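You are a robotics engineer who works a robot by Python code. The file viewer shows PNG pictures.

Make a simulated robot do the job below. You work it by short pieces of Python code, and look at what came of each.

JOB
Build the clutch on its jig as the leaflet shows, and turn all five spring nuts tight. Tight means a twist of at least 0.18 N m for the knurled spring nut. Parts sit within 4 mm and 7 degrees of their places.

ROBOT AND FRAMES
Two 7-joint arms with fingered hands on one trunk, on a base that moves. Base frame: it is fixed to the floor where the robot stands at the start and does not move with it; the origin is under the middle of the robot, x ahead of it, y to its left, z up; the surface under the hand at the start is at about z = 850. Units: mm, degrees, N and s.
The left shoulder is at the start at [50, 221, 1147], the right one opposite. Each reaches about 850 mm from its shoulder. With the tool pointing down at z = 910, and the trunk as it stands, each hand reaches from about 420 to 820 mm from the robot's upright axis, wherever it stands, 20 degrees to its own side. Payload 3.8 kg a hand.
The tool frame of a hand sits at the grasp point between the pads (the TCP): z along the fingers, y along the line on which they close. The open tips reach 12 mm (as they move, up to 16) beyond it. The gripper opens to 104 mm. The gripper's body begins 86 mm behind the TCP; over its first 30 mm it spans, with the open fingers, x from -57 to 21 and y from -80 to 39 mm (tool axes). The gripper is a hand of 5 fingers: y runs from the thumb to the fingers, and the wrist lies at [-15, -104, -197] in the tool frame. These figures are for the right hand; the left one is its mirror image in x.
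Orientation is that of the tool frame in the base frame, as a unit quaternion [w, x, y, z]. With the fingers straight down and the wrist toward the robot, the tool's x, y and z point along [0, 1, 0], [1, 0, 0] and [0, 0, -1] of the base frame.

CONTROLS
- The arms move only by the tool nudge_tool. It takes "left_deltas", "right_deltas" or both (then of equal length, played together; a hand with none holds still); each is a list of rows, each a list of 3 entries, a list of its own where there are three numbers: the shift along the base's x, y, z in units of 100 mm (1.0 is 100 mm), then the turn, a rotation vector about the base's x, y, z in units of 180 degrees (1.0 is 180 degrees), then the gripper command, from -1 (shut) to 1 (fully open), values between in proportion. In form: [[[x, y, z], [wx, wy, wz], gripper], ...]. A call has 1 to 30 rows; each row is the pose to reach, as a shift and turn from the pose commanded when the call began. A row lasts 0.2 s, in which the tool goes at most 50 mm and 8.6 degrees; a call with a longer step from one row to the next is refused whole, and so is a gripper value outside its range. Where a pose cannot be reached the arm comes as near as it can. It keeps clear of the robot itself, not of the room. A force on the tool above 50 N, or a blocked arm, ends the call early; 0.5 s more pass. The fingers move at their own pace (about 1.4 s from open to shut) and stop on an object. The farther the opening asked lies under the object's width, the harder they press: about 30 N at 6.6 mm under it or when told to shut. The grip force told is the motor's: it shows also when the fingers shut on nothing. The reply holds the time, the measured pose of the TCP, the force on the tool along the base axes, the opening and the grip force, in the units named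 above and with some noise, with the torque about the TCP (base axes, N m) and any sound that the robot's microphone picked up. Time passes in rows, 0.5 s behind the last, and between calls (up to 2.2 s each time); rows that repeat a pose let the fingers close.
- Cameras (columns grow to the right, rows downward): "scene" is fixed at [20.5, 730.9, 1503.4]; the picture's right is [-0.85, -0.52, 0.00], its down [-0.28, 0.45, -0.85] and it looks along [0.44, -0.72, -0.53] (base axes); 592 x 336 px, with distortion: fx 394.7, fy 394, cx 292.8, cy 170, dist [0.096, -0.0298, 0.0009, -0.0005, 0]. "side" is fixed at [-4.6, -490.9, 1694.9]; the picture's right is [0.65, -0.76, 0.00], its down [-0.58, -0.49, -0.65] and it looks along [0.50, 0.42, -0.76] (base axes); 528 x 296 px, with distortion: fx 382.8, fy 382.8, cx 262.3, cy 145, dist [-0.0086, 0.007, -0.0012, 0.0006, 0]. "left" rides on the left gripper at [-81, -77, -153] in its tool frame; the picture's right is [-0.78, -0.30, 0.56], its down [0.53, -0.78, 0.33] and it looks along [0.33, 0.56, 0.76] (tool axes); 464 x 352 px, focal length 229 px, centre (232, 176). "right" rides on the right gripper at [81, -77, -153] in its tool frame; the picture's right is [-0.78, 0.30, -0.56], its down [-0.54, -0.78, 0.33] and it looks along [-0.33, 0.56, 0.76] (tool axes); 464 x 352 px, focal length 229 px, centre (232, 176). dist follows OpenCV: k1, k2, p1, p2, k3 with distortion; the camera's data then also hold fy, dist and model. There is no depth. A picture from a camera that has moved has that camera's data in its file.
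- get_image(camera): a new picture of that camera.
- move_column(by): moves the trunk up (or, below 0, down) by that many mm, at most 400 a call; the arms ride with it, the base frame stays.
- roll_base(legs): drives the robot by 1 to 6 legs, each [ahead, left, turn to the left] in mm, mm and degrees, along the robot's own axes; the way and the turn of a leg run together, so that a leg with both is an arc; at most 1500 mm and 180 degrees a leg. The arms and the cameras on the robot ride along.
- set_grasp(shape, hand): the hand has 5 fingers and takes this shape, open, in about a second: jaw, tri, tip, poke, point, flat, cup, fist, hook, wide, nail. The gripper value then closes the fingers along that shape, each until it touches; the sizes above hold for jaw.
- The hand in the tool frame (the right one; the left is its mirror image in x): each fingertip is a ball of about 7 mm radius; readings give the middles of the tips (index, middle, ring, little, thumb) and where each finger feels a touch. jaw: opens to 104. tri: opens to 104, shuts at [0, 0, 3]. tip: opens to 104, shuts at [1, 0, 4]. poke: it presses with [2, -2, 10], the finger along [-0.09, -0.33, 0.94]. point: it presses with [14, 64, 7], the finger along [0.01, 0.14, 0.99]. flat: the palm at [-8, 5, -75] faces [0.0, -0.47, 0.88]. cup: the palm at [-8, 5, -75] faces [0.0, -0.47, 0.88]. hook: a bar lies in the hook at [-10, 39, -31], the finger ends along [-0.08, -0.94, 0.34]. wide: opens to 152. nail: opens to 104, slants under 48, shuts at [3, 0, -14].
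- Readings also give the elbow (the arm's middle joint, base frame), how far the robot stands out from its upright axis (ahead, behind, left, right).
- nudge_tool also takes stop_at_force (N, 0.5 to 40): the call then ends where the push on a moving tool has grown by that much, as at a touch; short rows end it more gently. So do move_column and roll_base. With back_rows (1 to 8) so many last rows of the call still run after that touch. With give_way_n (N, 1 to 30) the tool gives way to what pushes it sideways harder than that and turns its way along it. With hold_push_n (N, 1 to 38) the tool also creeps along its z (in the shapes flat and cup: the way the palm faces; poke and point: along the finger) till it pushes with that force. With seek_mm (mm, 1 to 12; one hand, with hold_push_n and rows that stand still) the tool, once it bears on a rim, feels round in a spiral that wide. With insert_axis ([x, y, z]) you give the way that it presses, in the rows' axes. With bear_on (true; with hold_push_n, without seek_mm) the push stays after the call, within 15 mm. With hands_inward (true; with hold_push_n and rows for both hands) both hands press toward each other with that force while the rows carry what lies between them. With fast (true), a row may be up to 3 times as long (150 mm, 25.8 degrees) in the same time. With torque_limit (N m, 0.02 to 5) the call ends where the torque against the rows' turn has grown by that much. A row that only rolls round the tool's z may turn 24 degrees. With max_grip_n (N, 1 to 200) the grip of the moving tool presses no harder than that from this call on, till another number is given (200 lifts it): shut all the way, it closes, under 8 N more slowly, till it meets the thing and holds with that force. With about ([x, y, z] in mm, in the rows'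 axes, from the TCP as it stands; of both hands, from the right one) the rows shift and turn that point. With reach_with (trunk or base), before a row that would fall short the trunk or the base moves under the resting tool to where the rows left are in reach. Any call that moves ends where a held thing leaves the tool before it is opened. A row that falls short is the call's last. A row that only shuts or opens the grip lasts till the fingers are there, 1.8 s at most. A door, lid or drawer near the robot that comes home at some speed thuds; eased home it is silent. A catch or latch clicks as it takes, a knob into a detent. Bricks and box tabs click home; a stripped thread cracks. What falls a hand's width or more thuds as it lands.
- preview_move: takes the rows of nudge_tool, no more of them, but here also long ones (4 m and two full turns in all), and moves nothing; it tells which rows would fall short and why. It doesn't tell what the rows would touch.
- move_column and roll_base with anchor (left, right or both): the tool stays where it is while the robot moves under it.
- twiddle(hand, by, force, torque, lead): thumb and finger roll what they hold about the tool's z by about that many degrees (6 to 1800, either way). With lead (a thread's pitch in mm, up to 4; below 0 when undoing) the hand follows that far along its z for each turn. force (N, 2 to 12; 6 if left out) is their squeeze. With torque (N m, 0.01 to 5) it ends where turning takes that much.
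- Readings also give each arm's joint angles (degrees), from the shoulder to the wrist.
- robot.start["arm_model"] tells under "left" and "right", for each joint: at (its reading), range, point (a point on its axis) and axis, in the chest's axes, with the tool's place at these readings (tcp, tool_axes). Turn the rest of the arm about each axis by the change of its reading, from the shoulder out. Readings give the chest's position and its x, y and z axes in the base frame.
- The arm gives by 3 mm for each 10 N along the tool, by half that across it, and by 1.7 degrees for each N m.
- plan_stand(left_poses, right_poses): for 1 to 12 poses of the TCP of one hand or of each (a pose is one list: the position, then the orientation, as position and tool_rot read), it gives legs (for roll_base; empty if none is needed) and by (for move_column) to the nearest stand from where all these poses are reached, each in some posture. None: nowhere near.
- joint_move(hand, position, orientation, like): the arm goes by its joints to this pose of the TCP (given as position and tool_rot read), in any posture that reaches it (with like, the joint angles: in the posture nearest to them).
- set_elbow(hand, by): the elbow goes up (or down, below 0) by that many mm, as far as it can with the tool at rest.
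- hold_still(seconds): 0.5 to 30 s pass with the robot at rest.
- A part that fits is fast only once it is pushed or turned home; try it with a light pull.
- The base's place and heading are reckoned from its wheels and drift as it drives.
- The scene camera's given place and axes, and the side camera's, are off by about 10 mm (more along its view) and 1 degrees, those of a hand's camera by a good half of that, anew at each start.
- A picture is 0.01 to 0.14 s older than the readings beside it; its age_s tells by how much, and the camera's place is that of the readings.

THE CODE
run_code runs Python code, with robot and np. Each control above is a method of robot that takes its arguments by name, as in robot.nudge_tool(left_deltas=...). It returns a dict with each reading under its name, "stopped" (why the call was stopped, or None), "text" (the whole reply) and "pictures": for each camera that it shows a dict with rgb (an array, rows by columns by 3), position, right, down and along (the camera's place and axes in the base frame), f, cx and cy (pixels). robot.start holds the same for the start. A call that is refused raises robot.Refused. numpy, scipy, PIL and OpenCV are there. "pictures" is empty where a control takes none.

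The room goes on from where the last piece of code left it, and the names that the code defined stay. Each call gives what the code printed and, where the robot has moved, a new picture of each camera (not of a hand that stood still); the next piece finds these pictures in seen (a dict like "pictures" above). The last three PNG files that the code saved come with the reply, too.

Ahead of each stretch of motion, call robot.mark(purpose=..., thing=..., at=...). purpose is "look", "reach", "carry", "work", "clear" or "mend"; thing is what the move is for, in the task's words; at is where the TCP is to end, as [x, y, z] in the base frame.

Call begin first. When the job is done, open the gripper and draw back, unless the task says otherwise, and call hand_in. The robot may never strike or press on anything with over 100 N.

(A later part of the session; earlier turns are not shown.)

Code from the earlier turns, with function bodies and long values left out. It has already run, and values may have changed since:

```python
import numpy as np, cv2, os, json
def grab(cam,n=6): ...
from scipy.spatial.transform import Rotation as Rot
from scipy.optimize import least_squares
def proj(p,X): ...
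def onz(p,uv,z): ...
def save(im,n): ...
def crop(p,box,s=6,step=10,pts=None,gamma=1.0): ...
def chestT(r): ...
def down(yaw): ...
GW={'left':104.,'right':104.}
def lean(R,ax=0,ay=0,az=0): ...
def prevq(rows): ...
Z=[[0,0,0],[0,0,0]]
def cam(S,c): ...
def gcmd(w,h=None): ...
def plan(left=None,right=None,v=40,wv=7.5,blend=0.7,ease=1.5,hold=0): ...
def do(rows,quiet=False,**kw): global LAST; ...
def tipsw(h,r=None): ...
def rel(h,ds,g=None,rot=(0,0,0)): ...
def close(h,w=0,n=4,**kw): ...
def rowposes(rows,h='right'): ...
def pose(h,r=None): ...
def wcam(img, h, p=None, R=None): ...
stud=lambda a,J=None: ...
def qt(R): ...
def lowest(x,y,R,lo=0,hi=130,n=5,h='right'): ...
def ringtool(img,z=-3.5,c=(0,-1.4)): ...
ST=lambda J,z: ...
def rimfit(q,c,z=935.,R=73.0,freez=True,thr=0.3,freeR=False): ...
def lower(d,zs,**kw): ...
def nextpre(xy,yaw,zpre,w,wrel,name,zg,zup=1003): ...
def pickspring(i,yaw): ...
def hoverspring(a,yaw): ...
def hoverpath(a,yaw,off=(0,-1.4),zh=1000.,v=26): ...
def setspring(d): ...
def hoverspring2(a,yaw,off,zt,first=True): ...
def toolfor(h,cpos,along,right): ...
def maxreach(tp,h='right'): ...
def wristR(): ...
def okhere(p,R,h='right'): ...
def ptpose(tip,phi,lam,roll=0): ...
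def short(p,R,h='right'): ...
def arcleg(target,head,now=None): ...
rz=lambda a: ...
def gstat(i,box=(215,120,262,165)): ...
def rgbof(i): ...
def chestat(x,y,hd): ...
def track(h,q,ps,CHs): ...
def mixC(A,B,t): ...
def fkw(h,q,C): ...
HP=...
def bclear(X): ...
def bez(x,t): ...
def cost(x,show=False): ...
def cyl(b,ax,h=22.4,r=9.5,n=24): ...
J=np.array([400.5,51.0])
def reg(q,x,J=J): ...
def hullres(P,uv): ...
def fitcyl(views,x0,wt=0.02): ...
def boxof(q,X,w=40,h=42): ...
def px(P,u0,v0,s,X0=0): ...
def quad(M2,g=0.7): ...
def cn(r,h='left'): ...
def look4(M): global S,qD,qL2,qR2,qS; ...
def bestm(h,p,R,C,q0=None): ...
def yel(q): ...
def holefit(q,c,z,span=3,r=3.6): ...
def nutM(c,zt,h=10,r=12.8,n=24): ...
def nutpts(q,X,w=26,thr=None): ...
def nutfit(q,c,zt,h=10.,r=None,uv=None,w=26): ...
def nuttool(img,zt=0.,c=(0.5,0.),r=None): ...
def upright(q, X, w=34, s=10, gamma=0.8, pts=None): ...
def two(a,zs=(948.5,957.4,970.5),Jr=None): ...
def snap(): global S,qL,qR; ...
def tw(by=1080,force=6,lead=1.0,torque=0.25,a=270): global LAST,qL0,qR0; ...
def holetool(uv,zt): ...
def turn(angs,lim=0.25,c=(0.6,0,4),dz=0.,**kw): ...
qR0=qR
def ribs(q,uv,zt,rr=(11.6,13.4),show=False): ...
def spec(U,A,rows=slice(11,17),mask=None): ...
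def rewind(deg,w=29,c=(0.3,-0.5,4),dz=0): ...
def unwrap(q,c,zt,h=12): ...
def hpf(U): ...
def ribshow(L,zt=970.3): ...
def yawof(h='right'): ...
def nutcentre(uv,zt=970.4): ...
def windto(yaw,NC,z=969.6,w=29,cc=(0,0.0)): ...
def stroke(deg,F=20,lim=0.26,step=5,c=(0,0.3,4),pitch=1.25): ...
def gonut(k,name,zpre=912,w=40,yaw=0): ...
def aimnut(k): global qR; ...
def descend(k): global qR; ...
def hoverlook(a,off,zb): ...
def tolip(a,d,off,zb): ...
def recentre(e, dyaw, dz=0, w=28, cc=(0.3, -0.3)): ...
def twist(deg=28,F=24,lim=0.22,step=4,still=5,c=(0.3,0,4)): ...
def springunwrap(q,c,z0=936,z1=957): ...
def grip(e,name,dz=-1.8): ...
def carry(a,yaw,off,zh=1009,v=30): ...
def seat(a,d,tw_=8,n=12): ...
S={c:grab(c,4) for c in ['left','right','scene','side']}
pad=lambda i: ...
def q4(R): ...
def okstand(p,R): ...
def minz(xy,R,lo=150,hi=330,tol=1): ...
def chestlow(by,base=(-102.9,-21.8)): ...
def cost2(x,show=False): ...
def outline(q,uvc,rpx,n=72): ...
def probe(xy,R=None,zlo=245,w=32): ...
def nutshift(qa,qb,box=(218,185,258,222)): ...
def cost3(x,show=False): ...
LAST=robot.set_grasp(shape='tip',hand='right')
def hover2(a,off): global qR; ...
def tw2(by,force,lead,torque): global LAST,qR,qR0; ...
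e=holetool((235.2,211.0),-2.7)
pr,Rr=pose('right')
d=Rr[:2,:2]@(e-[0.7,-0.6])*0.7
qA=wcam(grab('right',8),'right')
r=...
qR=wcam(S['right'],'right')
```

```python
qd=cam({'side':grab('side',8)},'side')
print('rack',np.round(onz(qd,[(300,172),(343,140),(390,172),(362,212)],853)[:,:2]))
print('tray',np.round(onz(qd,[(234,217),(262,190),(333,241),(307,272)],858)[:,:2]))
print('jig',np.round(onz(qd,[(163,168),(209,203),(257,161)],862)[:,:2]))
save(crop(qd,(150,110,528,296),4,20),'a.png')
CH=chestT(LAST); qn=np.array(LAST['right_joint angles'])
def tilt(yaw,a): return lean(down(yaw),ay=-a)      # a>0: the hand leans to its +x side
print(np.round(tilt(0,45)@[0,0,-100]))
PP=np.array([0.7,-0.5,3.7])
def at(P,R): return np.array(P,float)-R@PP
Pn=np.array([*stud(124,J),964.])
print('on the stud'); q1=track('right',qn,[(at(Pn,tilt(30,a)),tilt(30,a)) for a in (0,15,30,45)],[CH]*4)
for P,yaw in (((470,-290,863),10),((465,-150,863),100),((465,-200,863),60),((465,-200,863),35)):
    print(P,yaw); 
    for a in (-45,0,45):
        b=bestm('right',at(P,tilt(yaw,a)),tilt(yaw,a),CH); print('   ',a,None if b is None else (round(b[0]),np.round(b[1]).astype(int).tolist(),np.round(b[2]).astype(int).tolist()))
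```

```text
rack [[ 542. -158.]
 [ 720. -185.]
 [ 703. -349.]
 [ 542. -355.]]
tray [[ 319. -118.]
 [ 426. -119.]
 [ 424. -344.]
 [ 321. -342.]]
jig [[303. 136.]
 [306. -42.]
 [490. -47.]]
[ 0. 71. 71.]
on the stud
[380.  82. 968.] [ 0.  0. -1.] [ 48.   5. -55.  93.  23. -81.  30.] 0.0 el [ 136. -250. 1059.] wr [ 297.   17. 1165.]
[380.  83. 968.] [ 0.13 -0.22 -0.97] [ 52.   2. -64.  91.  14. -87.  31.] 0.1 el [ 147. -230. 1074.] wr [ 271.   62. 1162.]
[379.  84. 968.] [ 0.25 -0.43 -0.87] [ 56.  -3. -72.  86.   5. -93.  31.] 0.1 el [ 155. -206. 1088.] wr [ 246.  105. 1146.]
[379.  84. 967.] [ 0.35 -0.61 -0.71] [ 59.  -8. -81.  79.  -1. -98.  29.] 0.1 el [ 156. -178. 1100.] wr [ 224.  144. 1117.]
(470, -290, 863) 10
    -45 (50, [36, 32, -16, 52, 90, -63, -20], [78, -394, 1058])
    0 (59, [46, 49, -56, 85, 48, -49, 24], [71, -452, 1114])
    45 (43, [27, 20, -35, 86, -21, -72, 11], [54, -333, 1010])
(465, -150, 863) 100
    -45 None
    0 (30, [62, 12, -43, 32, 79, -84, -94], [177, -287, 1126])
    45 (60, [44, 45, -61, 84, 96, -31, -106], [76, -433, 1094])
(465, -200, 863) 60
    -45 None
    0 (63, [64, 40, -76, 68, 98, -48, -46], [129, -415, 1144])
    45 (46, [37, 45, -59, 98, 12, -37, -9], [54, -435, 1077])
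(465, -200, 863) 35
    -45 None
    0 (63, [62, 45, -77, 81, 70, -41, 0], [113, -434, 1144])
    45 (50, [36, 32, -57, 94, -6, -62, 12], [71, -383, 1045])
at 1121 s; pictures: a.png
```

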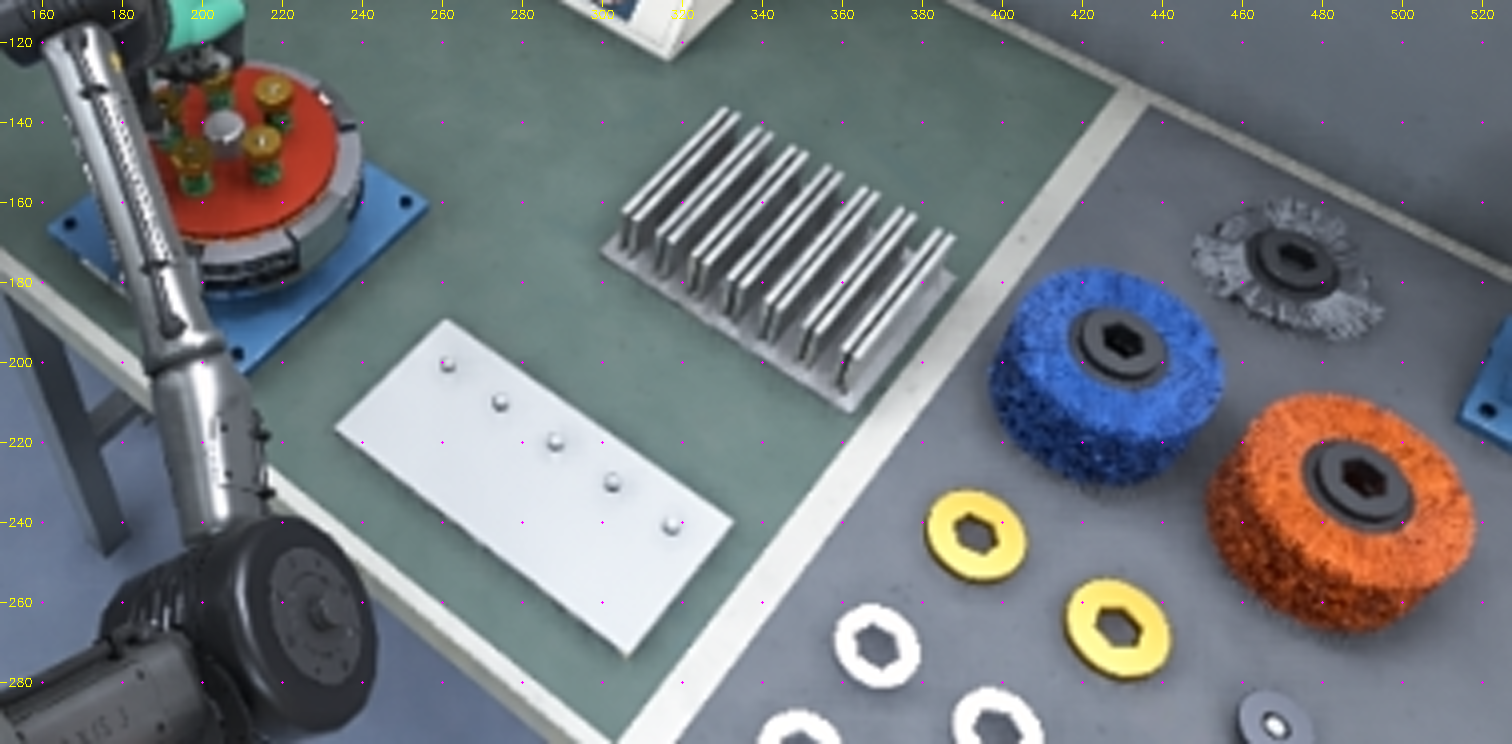

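```python
pr,Rr=pose('right'); yaw0=yawof(); print(yaw0)
r=do({'right_deltas':[[[0,0,-z/100],[0,0,0],-1] for z in (1,2,2.6)]},stop_at_force=1.8)
pr,Rr=pose('right'); R1=tilt(32,45); rv=Rot.from_matrix(R1@Rr.T).as_rotvec()
g=gcmd(31,'right'); ts=[0,0,0.06,0.2,0.36,0.52,0.68,0.84,0.95,1,1]
rows={'right_deltas':[[[0,0,0],(rv*t/np.pi).tolist(),g] for t in ts]}
print([l for l in robot.preview_move(**rows,about=[float(v) for v in Rr@PP])['text'].split('\n') if 'fingertips' not in l])
```

```text
24.49517324461437
t 1121.5 stopped: None
  right [380.3  80.1 968.4] z [-0.  0. -1.] y [ 0.91  0.41 -0.  ] F [-0.6, -1.0, -0.1] M [0.0, 0.05, 0.01] w 19.8 gf 4.8 q [ 47   5 -56  93  20 -83  35]
  > right_touch: [[1.0, 13.7, 4.9], -, -, -, [1.0, -12.3, 3.3]]
  > right joints allow a turn about the tool's z of: [70.0, -110.0]
['every row is in reach']
at 1122 s; pictures: scene, side
```

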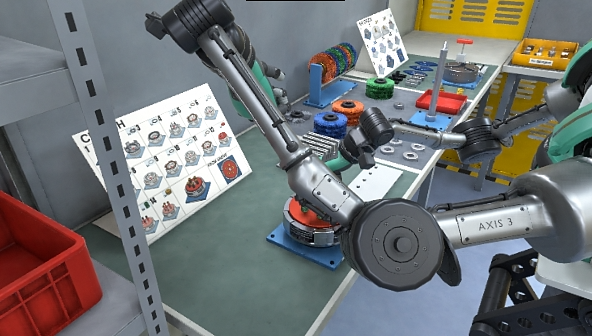

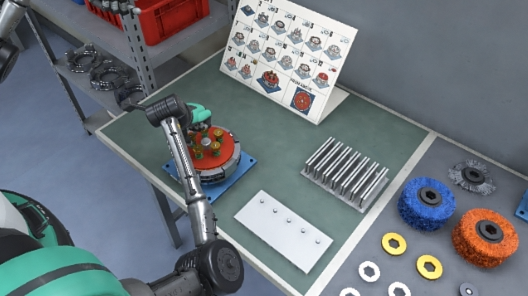

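```python
r=do(rows,about=[float(v) for v in Rr@PP],max_grip_n=200); print(r['right_fingertips'][0],r['right_fingertips'][4])
S['right']=grab('right',10); qR=wcam(S['right'],'right'); pr,Rr=pose('right')
print('pinch point',np.round(pr+Rr@PP,1))
x,n,N,sel=nutfit(qR,stud(124,J),970.3,h=12); print(np.round(x,2),n,N)
save(crop(qR,(190,175,275,255),11,10,pts=proj(qR,np.vstack([nutM(x[:2],970.3,12,r=x[2]),[pr+Rr@PP]])),gamma=0.8),'a.png')
```

```text
t 1125.0 stopped: None
  right [378.4  81.7 967. ] z [ 0.38 -0.6  -0.7 ] y [0.85 0.53 0.  ] F [-0.1, 0.2, 0.0] M [0.0, 0.02, -0.01] w 29.0 gf 0.2 q [ 67  -5 -89  82   9 -96  35]
  > right joints allow a turn about the tool's z of: [50.0, -90.0]
[0.1, 23.1, 4.3] [-2.0, -23.8, 3.2]
pinch point [379.1  79.6 963.9]
[385.89  79.62  12.95] 107 224
at 1125 s; pictures: scene, right, side, a.png
```

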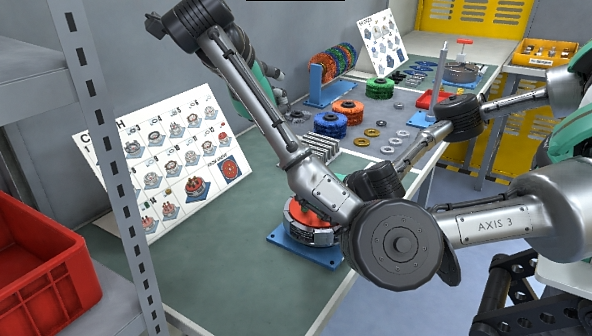

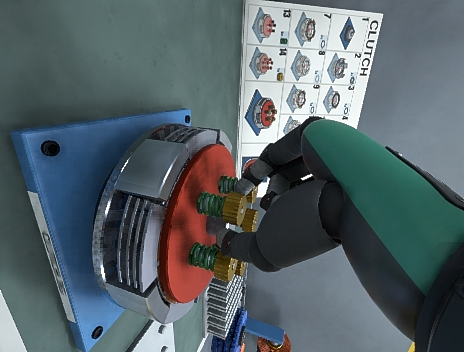

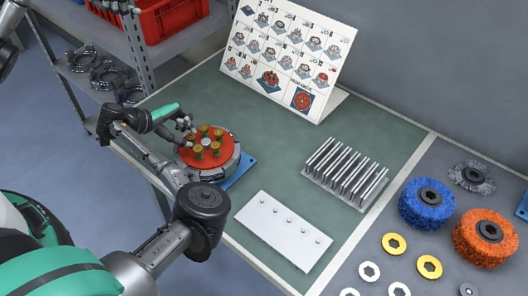

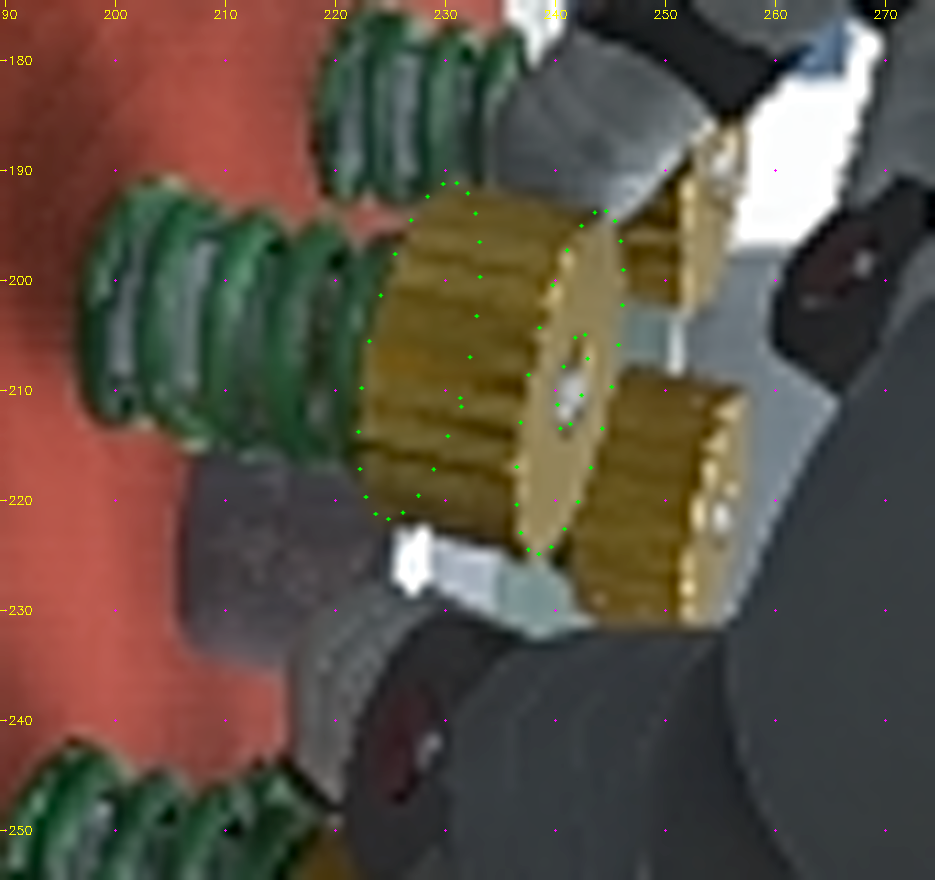

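```python
P5=np.array([[*stud(b-3,J),970.5] for b in (54,126,198,270,342)]); print(np.round(proj(qR,P5),1))
save(crop(qR,(185,165,285,295),8,10,pts=proj(qR,P5),gamma=0.8),'a.png')
```

```text
[[253.8 190.1]
 [239.6 209.5]
 [231.2 263.8]
 [242.4 262.3]
 [253.8 221.7]]
at 1125 s; pictures: a.png
```

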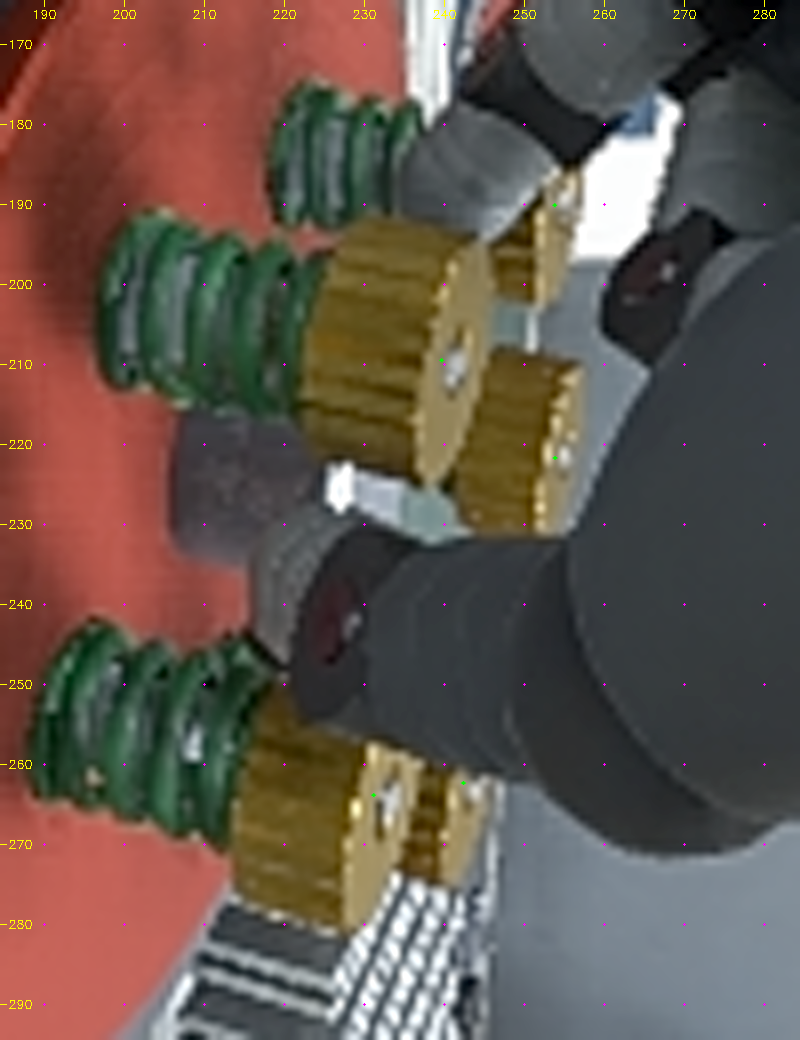

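```python
obs5=np.array([(255.2,189.3),(241.3,210.5),(233.2,265),(243.7,263),(255.2,221.2)])
def res5(x): return np.r_[(proj(qR,np.array([[*stud(b+x[3],J),970.5] for b in (54,126,198,270,342)])+x[:3])-obs5).ravel(),0.1*x[:3]]
s=least_squares(res5,[0,0,0,-3]); print(np.round(s.x,2),np.round(s.fun,2))
cn_=np.array([*stud(126+s.x[3],J),964.5])+s.x[:3]; pp=pr+Rr@PP; dd=cn_-pp
xh=np.array([-np.sin(np.radians(32)),np.cos(np.radians(32)),0]); yh=Rr[:,1]
print('nut centre - pinch point: outward',round(dd@xh,2),'along y',round(dd@yh,2),'up',round(dd[2],2))
print(np.round(proj(qR,np.array([cn_,pp])),1),np.round(proj(qR,tipsw('right')[[0,4]]),1))
```

```text
[-1.92  1.44  2.02 -2.06] [ 0.11  0.41 -0.11 -0.28 -0.38  0.19  0.33 -0.38  0.17  0.09 -0.19  0.14  0.2 ]
nut centre - pinch point: outward 4.3 along y 0.71 up 2.62
[[233.9 208.7]
 [231.4 211.4]] [[240.  188.3]
 [225.  239.9]]
at 1125 s; pictures: none, as the robot has not moved
```

```python
d=3.6*xh+1.0*yh+[0,0,2.5]
r=do(rel('right',[d*0.6,d,d],g=31),quiet=True)
r=close('right',0,5,max_grip_n=5); print(r['right_fingertips'][0],r['right_fingertips'][4])
S['right']=grab('right',10); qR=wcam(S['right'],'right'); pr,Rr=pose('right')
save(crop(qR,(190,175,275,255),11,10,pts=proj(qR,np.array([pr+Rr@PP])),gamma=0.8),'a.png')
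```

```text
t 1127.5 stopped: None
  right [376.3  84.9 969.1] z [ 0.38 -0.6  -0.7 ] y [0.84 0.54 0.  ] F [-1.7, -1.4, 0.3] M [-0.01, 0.0, 0.01] w 17.8 gf 4.8 q [ 67  -6 -89  81   9 -97  35]
  > left_mean force: [0.03, 0.24, -0.02]
  > right_mean force: [-1.05, -0.71, 0.01]
  > right_touch: [[-0.4, 13.4, 3.9], -, -, -, [-0.5, -12.7, 4.5]]
  > right joints allow a turn about the tool's z of: [40.0, -90.0]
[-0.5, 17.3, 3.8] [-0.5, -17.9, 4.0]
at 1128 s; pictures: scene, right, side, a.png
```

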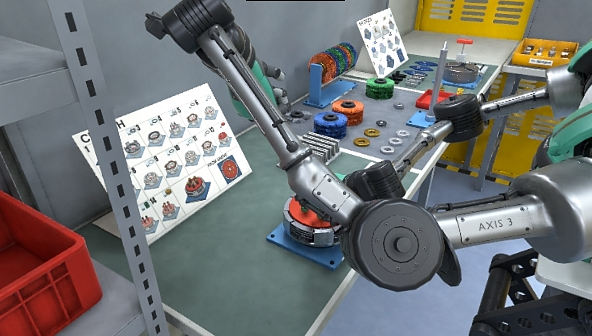

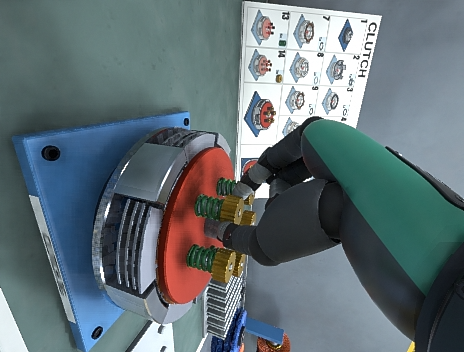

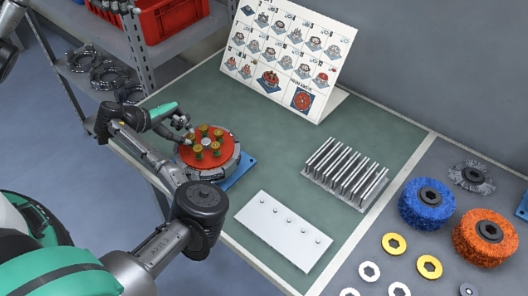

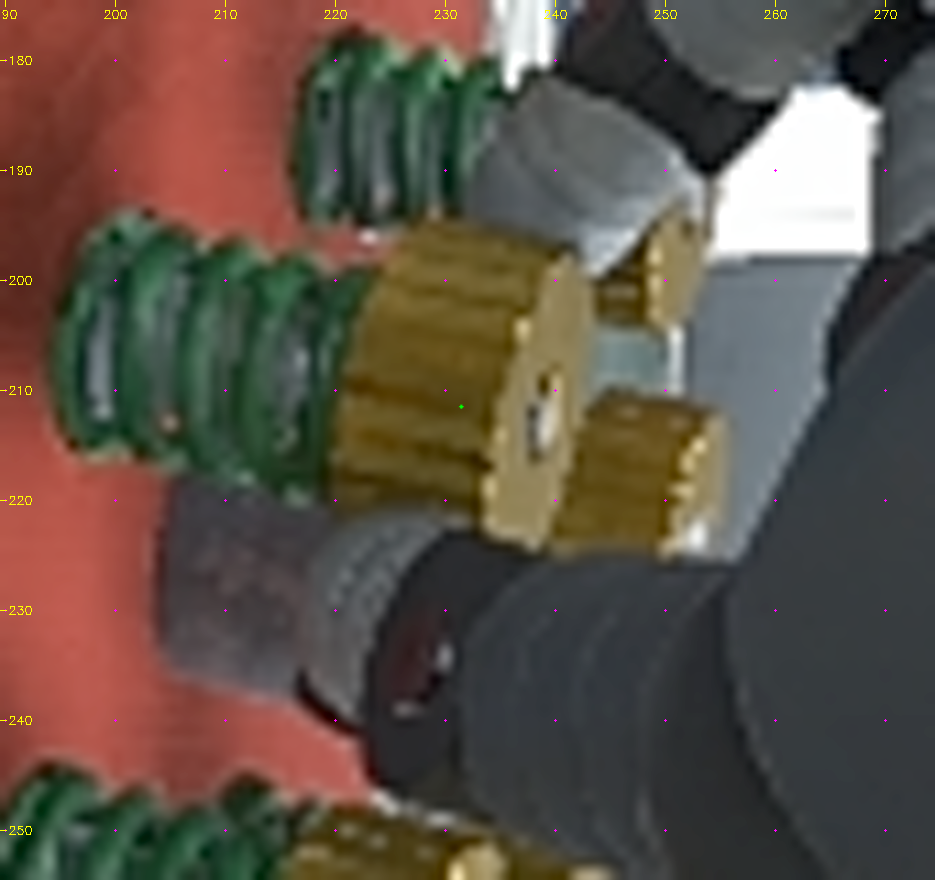

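```python
d=-0.5*yh
r=do({'right_deltas':[[[d[0]/100,d[1]/100,z/100],[0,0,0],-1] for z in (1.5,4.5,8.5,13,18,23,26)]},stop_at_force=5); print(r['right_fingertips'][0],r['right_fingertips'][4])
S['right']=grab('right',10); qR=wcam(S['right'],'right'); pr,Rr=pose('right'); qF0=qR
save(crop(qR,(190,175,275,255),11,10,pts=proj(qR,np.array([pr+Rr@PP])),gamma=0.8),'a.png')
PF=np.array([462.,-270.,863.5]); Rf=tilt(0,-45)
wp=[(at([385,40,1008],tilt(28,36)),tilt(28,36),0),(at([415,-70,1005],tilt(18,12)),tilt(18,12),0),(at([450,-200,950],tilt(6,-22)),tilt(6,-22),0),(at(PF+[0,3,28],tilt(0,-43)),tilt(0,-43),0),(at(PF+[0,0,14],Rf),Rf,0,8)]
rows=plan(right=wp,v=17,wv=4.2,blend=1.5,ease=2.5); print(len(rows['right_deltas']))
if len(rows['right_deltas'])<=30: prevq(rows)
for p,R in rowposes(rows)[::3]:
    X=HP[1:]@R.T+p; print(np.round(p),'lowest of hand',np.round(X[1:][np.argmin(X[1:,2])]),'cam',np.round(X[5]))
```

```text
t 1129.2 stopped: None
  right [377.1  85.7 994.8] z [ 0.38 -0.6  -0.71] y [ 0.84  0.54 -0.  ] F [0.1, -0.2, -0.5] M [0.01, -0.02, 0.01] w 17.7 gf 5.2 q [ 69  -6 -86  84  10 -99  33]
  > right_touch: [[-0.2, 12.4, 4.6], -, -, -, [-0.6, -12.4, 4.4]]
  > right joints allow a turn about the tool's z of: [50.0, -100.0]
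[-0.5, 17.3, 3.8] [-0.5, -17.9, 4.0]
28
[28] ['every row is in reach']
[378.  82. 996.] lowest of hand [ 387.  145. 1005.] cam [ 225.  181. 1048.]
[ 386.   42. 1008.] lowest of hand [ 400.  102. 1024.] cam [ 244.  142. 1083.]
[ 398.   -7. 1010.] lowest of hand [ 418.   48. 1035.] cam [ 271.   89. 1113.]
[ 412.  -56. 1007.] lowest of hand [ 438.   -7. 1039.] cam [ 299.   30. 1134.]
[ 424. -102.  995.] lowest of hand [ 455.  -62. 1033.] cam [ 325.  -36. 1141.]
[ 436. -148.  976.] lowest of hand [ 467. -206. 1007.] cam [ 347. -106. 1138.]
[ 448. -193.  955.] lowest of hand [ 476. -258.  973.] cam [ 367. -178. 1126.]
[ 456. -233.  926.] lowest of hand [ 480. -302.  930.] cam [ 379. -248. 1098.]
[ 461. -264.  895.] lowest of hand [ 482. -334.  886.] cam [ 384. -306. 1063.]
[ 462. -273.  880.] lowest of hand [ 482. -342.  867.] cam [ 386. -324. 1045.]
at 1129 s; pictures: scene, right, side, a.png
```

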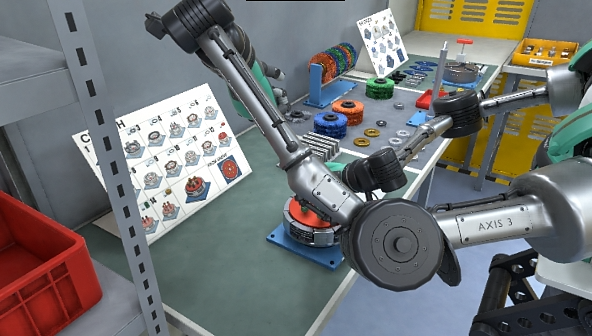

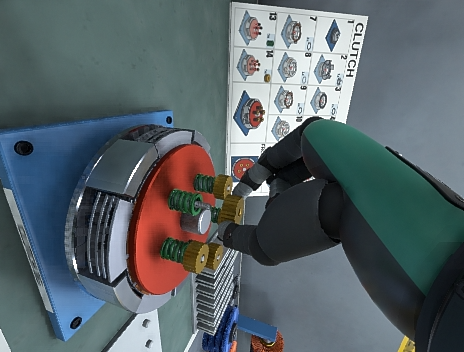

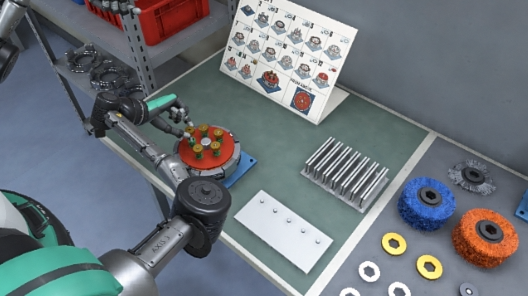

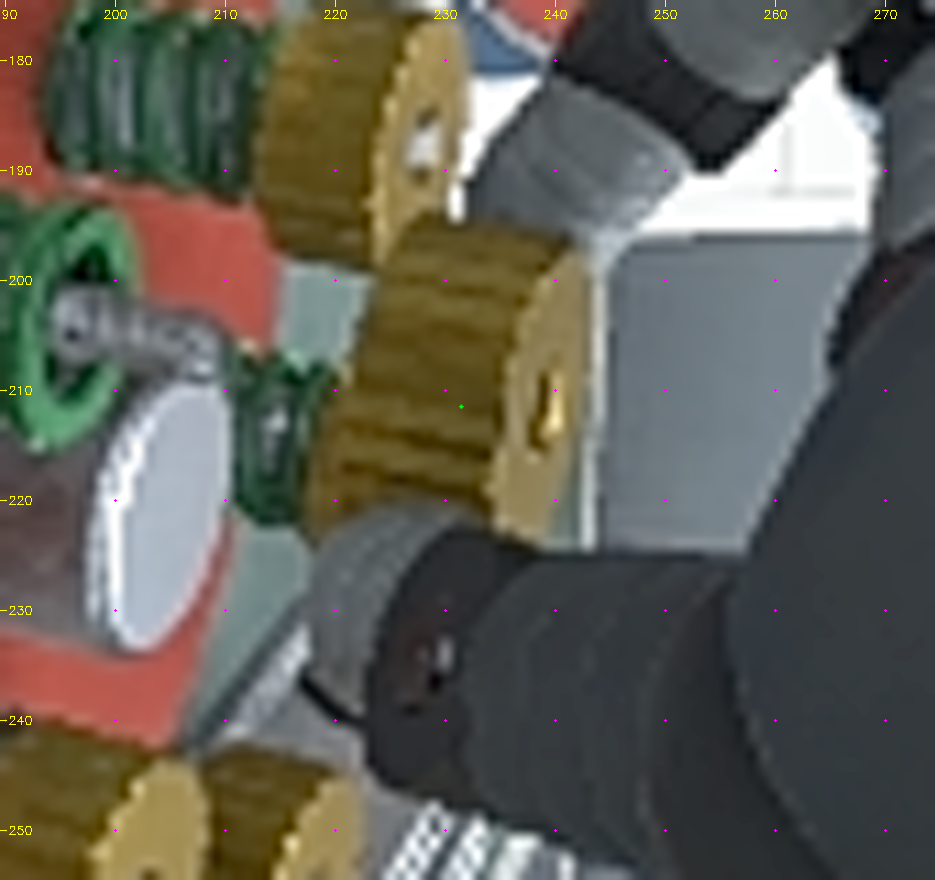

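```python
Rf=tilt(0,-42)
wp=[(at([385,40,1008],tilt(28,36)),tilt(28,36),0),(at([415,-70,1005],tilt(18,13)),tilt(18,13),0),(at([450,-200,950],tilt(6,-20)),tilt(6,-20),0),(at(PF+[0,3,30],tilt(0,-40)),tilt(0,-40),0),(at(PF+[0,0,14],Rf),Rf,0,8)]
rows=plan(right=wp,v=16.5,wv=4.0,blend=1.5,ease=2.5); prevq(rows)
robot.mark(purpose='mend',thing='spring nut',at=[462.,-273.,866.])
r=do(rows); print(r['right_fingertips'],r['right_elbow'])
S['right']=grab('right',10); qR=wcam(S['right'],'right'); pr,Rr=pose('right'); print(np.round(pr+Rr@PP,1))
save(np.hstack([crop(q,(200,180,265,245),11,10,gamma=0.8) for q in (qF0,qR)]),'a.png')
```

```text
[29] ['every row is in reach']
t 1135.3 stopped: None
  right [ 462.4 -273.8  879.9] z [ 0.    0.67 -0.74] y [ 1. -0.  0.] F [1.2, 0.0, -0.7] M [0.03, 0.01, -0.03] w 17.7 gf 5.0 q [ 30  46 -33  75  93 -41   4]
  > right_touch: [[0.1, 12.9, 4.5], -, -, -, [-1.6, -12.2, 3.5]]
  > right joints allow a turn about the tool's z of: [120.0, -50.0]
[[-0.5, 17.3, 3.8], [-8.5, -3.4, -57.0], [-25.4, -4.4, -64.2], [-36.2, -5.4, -70.3], [-0.5, -17.9, 4.0]] [34.7, -447.0, 1077.7]
[ 461.9 -270.8  877.6]
at 1135 s; pictures: scene, right, side, a.png
```

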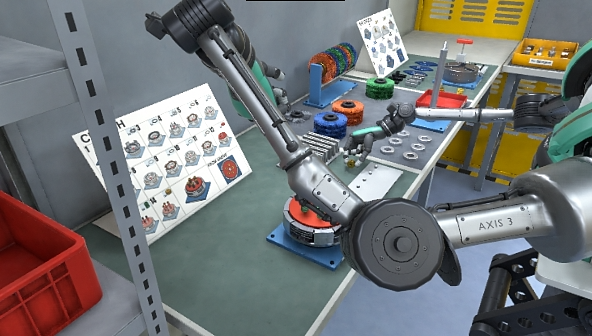

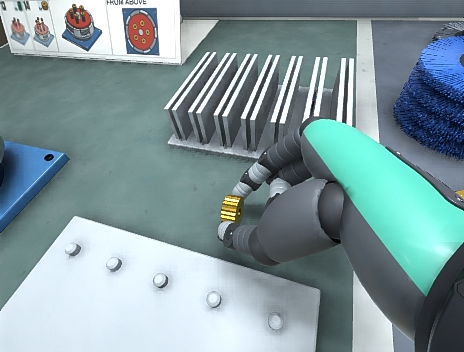

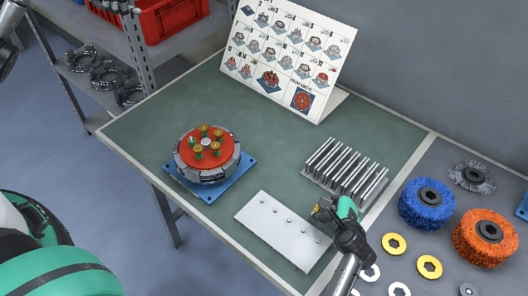

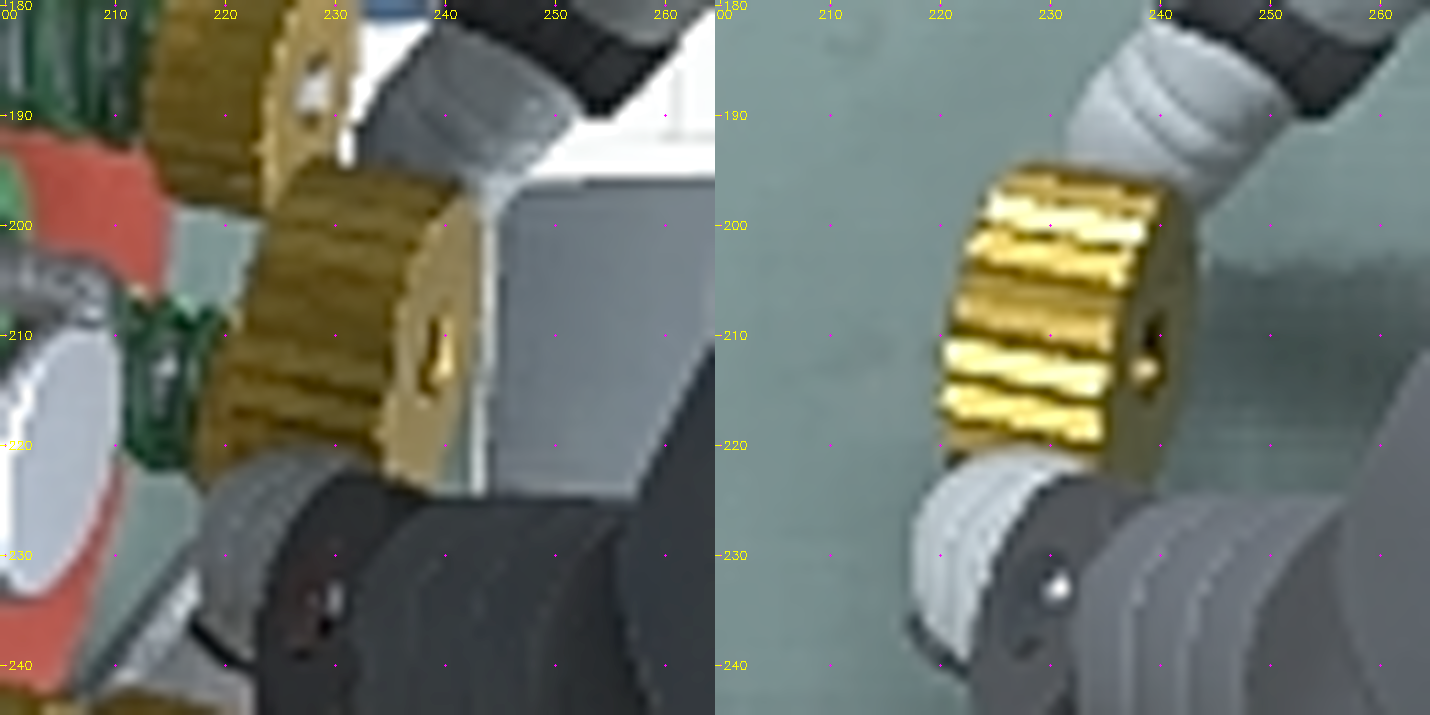

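```python
r=do({'right_deltas':[[[0,0,-z/100],[0,0,0],-1] for z in (4,8,10.5,12,13.2,14.4,15.6,16.8,18)]},stop_at_force=2); pr,Rr=pose('right'); print(np.round(pr+Rr@PP,1))
qF1=wcam(grab('right',8),'right')
if r['stopped']:
    r=do({'right_deltas':[Z+[gcmd(w,'right')] for w in (24,28,32,32)]},max_grip_n=200); print(r['right_fingertips'][0],r['right_fingertips'][4])
S['right']=grab('right',10); qR=wcam(S['right'],'right'); pr,Rr=pose('right')
save(np.hstack([crop(q,(200,180,265,245),11,10,gamma=0.8) for q in (qF1,qR)]),'a.png')
```

```text
t 1137.4 stopped: stopped in row 8 (right hand): the force on the tool changed by as much as was asked; the commanded pose now lies on the row's line, as far along as the tool got
  right [ 461.5 -273.2  866.8] z [ 0.    0.67 -0.74] y [ 1. -0.  0.] F [0.2, -0.6, 0.4] M [0.03, 0.01, 0.02] w 17.8 gf 4.9 q [ 30  45 -33  72  94 -40   1]
  > right_touch: [[-0.1, 13.2, 5.4], -, -, -, [-0.8, -12.2, 3.8]]
  > right joints allow a turn about the tool's z of: [120.0, -50.0]
  > stopped in row 8 (right hand): the force on the tool changed by as much as was asked; the commanded pose now lies on the row's line, as far along as the tool got
[ 461.  -270.2  864.5]
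t 1139.4 stopped: None
  right [ 462.4 -272.7  866.5] z [ 0.    0.67 -0.74] y [ 1. -0. -0.] F [-0.5, 0.6, 0.8] M [-0.03, -0.01, 0.0] w 34.0 gf 0.1 q [ 30  45 -33  73  93 -40   1]
  > left_mean force: [-0.09, 0.09, -0.15]
  > right_mean force: [0.16, -0.32, 0.33]
  > right joints allow a turn about the tool's z of: [120.0, -50.0]
[-0.3, 24.1, 4.4] [0.2, -23.2, 3.4]
at 1139 s; pictures: scene, right, side, a.png
```

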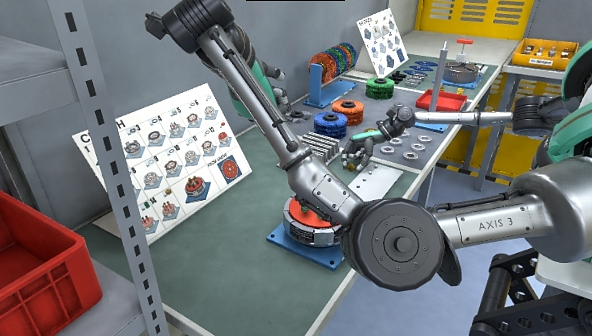

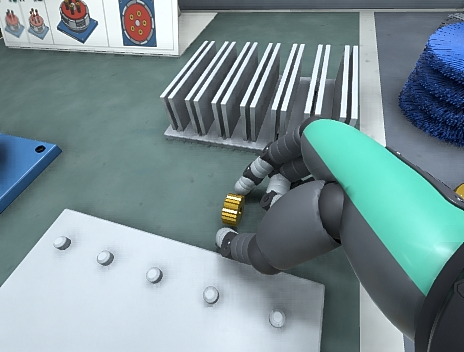

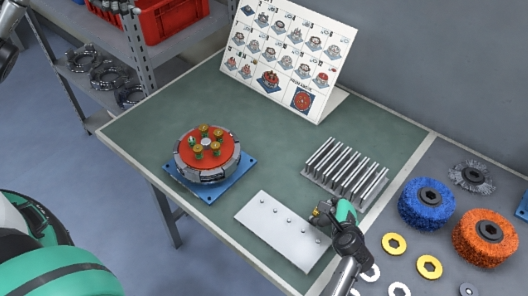

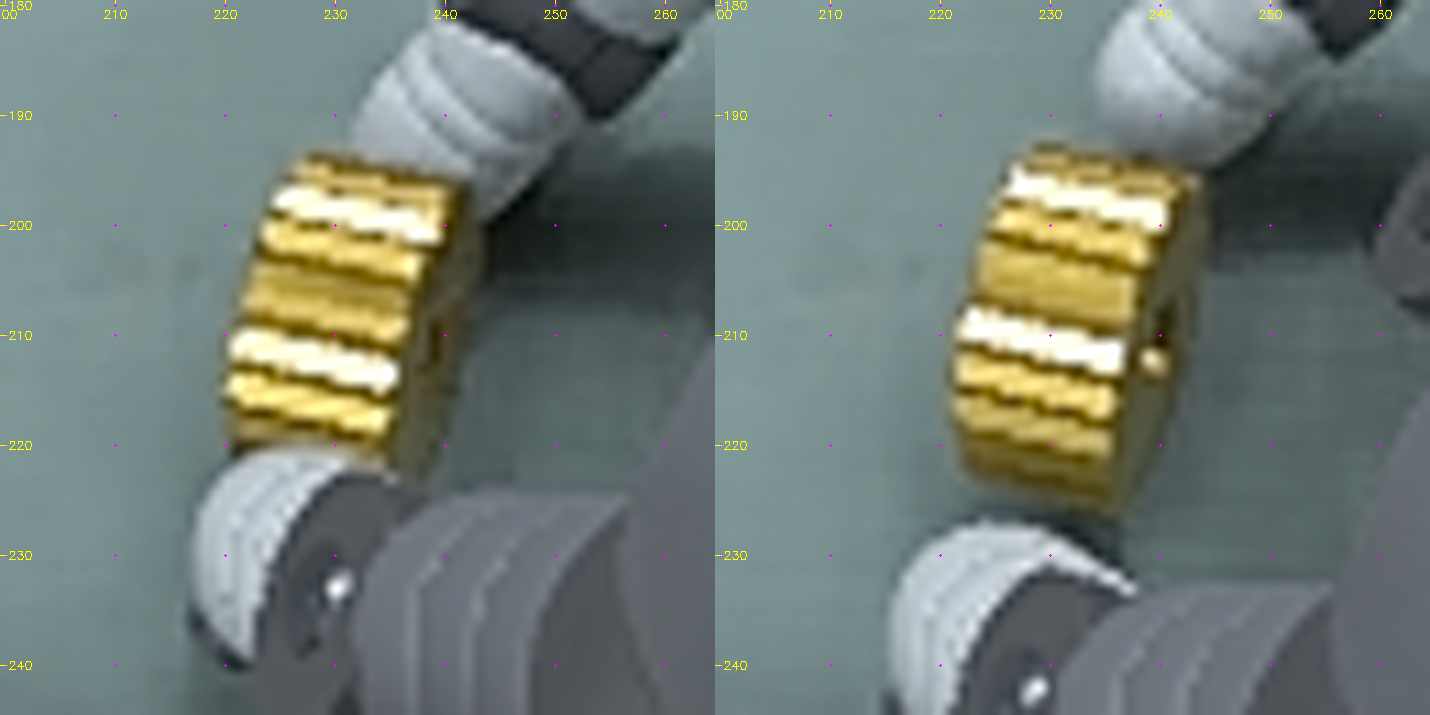

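```python
qF2=qR; CN=pr+Rr@PP
R1=tilt(0,44); rv=Rot.from_matrix(R1@Rr.T).as_rotvec(); g=gcmd(38,'right')
ts=[0.03,0.11,0.2,0.29,0.38,0.47,0.56,0.65,0.74,0.83,0.91,0.97,1,1]
rows={'right_deltas':[[[0,0.02*t,0.03*min(1,t*3)],(rv*t/np.pi).tolist(),g] for t in ts]}
print([l for l in robot.preview_move(**rows,about=[float(v) for v in Rr@PP])['text'].split('\n') if 'fingertips' not in l])
r=do(rows,about=[float(v) for v in Rr@PP],max_grip_n=200); print(r['right_fingertips'][0],r['right_fingertips'][4])
S['right']=grab('right',10); qR=wcam(S['right'],'right'); pr,Rr=pose('right'); print(np.round(CN,1),np.round(pr+Rr@PP,1))
save(crop(qR,(195,175,270,250),12,10,pts=proj(qR,np.array([pr+Rr@PP])),gamma=0.8),'a.png')
```

```text
['every row is in reach']
t 1142.5 stopped: None
  right [ 461.7 -266.1  871.3] z [-0.   -0.69 -0.72] y [ 1. -0. -0.] F [-0.1, 0.3, -0.3] M [-0.01, -0.01, -0.01] w 37.8 gf 0.2 q [ 51  29 -70  81   0 -86  39]
  > right joints allow a turn about the tool's z of: [70.0, -100.0]
[0.5, 26.0, 4.3] [0.5, -27.1, 3.1]
[ 461.9 -269.7  864.2] [ 461.2 -268.2  868.1]
at 1143 s; pictures: scene, right, side, a.png
```

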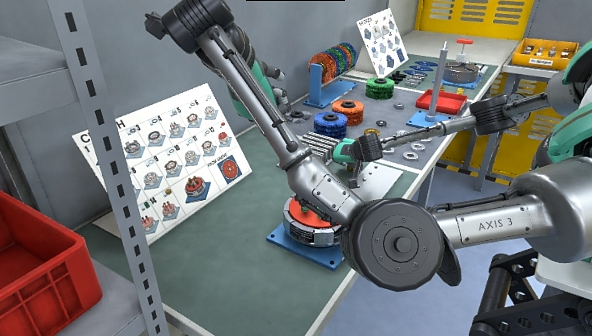

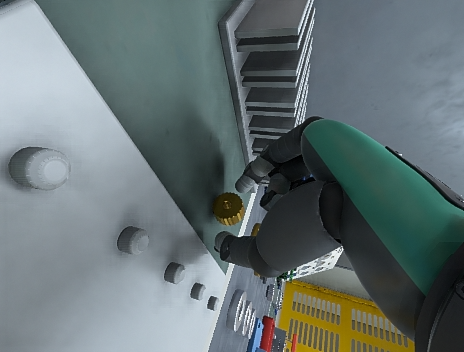

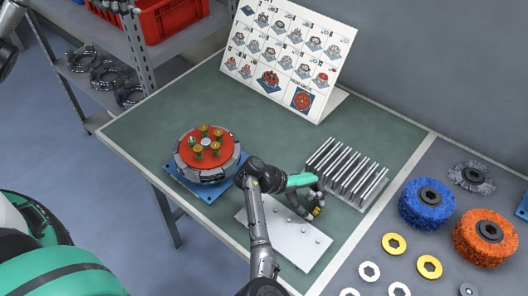

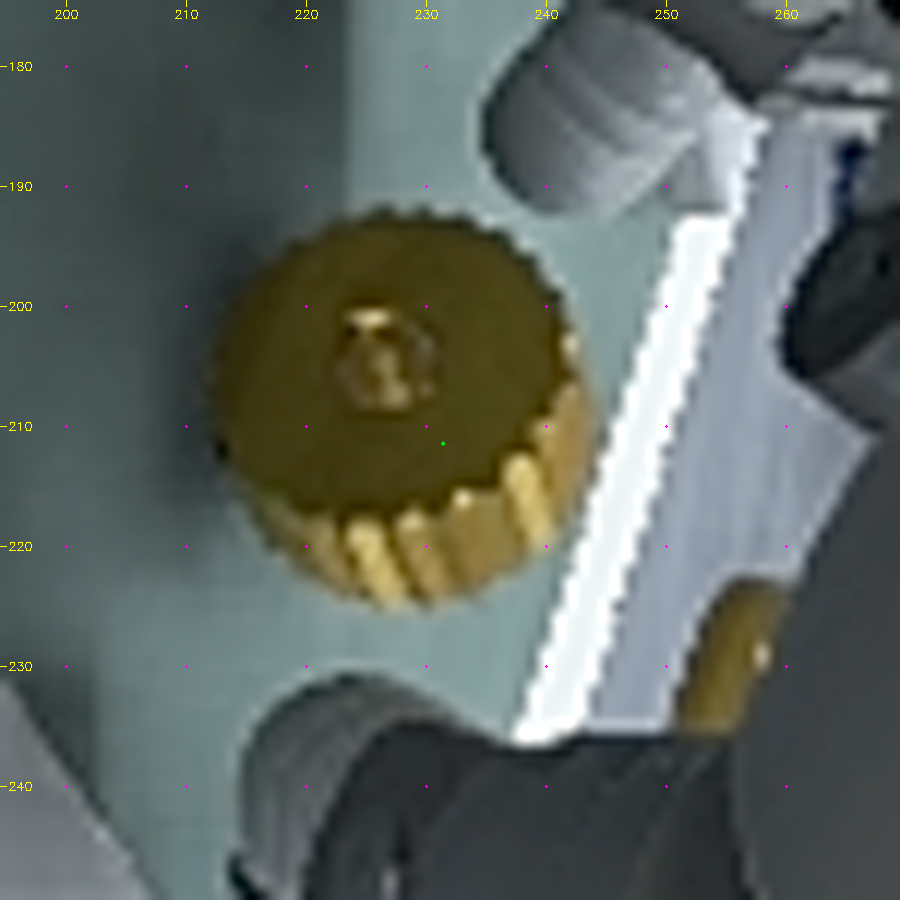

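```python
pg=onz(qF2,[(62.5,243),(105.5,257.5),(154.5,274.5),(211,294.5),(277.5,318)],868.); print(np.round(pg,1))
save(np.vstack([cv2.resize(crop(qF2,(40,225,300,335),5,20,pts=proj(qF2,pg)),(1300,550)),cv2.resize(crop(qR,(0,135,260,320),5,20,pts=proj(qR,pg),gamma=0.8),(1300,925))]),'a.png')
```

```text
[[ 400.4 -150.3  868. ]
 [ 400.6 -192.1  868. ]
 [ 400.6 -234.   868. ]
 [ 400.4 -276.2  868. ]
 [ 400.2 -318.7  868. ]]
at 1143 s; pictures: a.png
```

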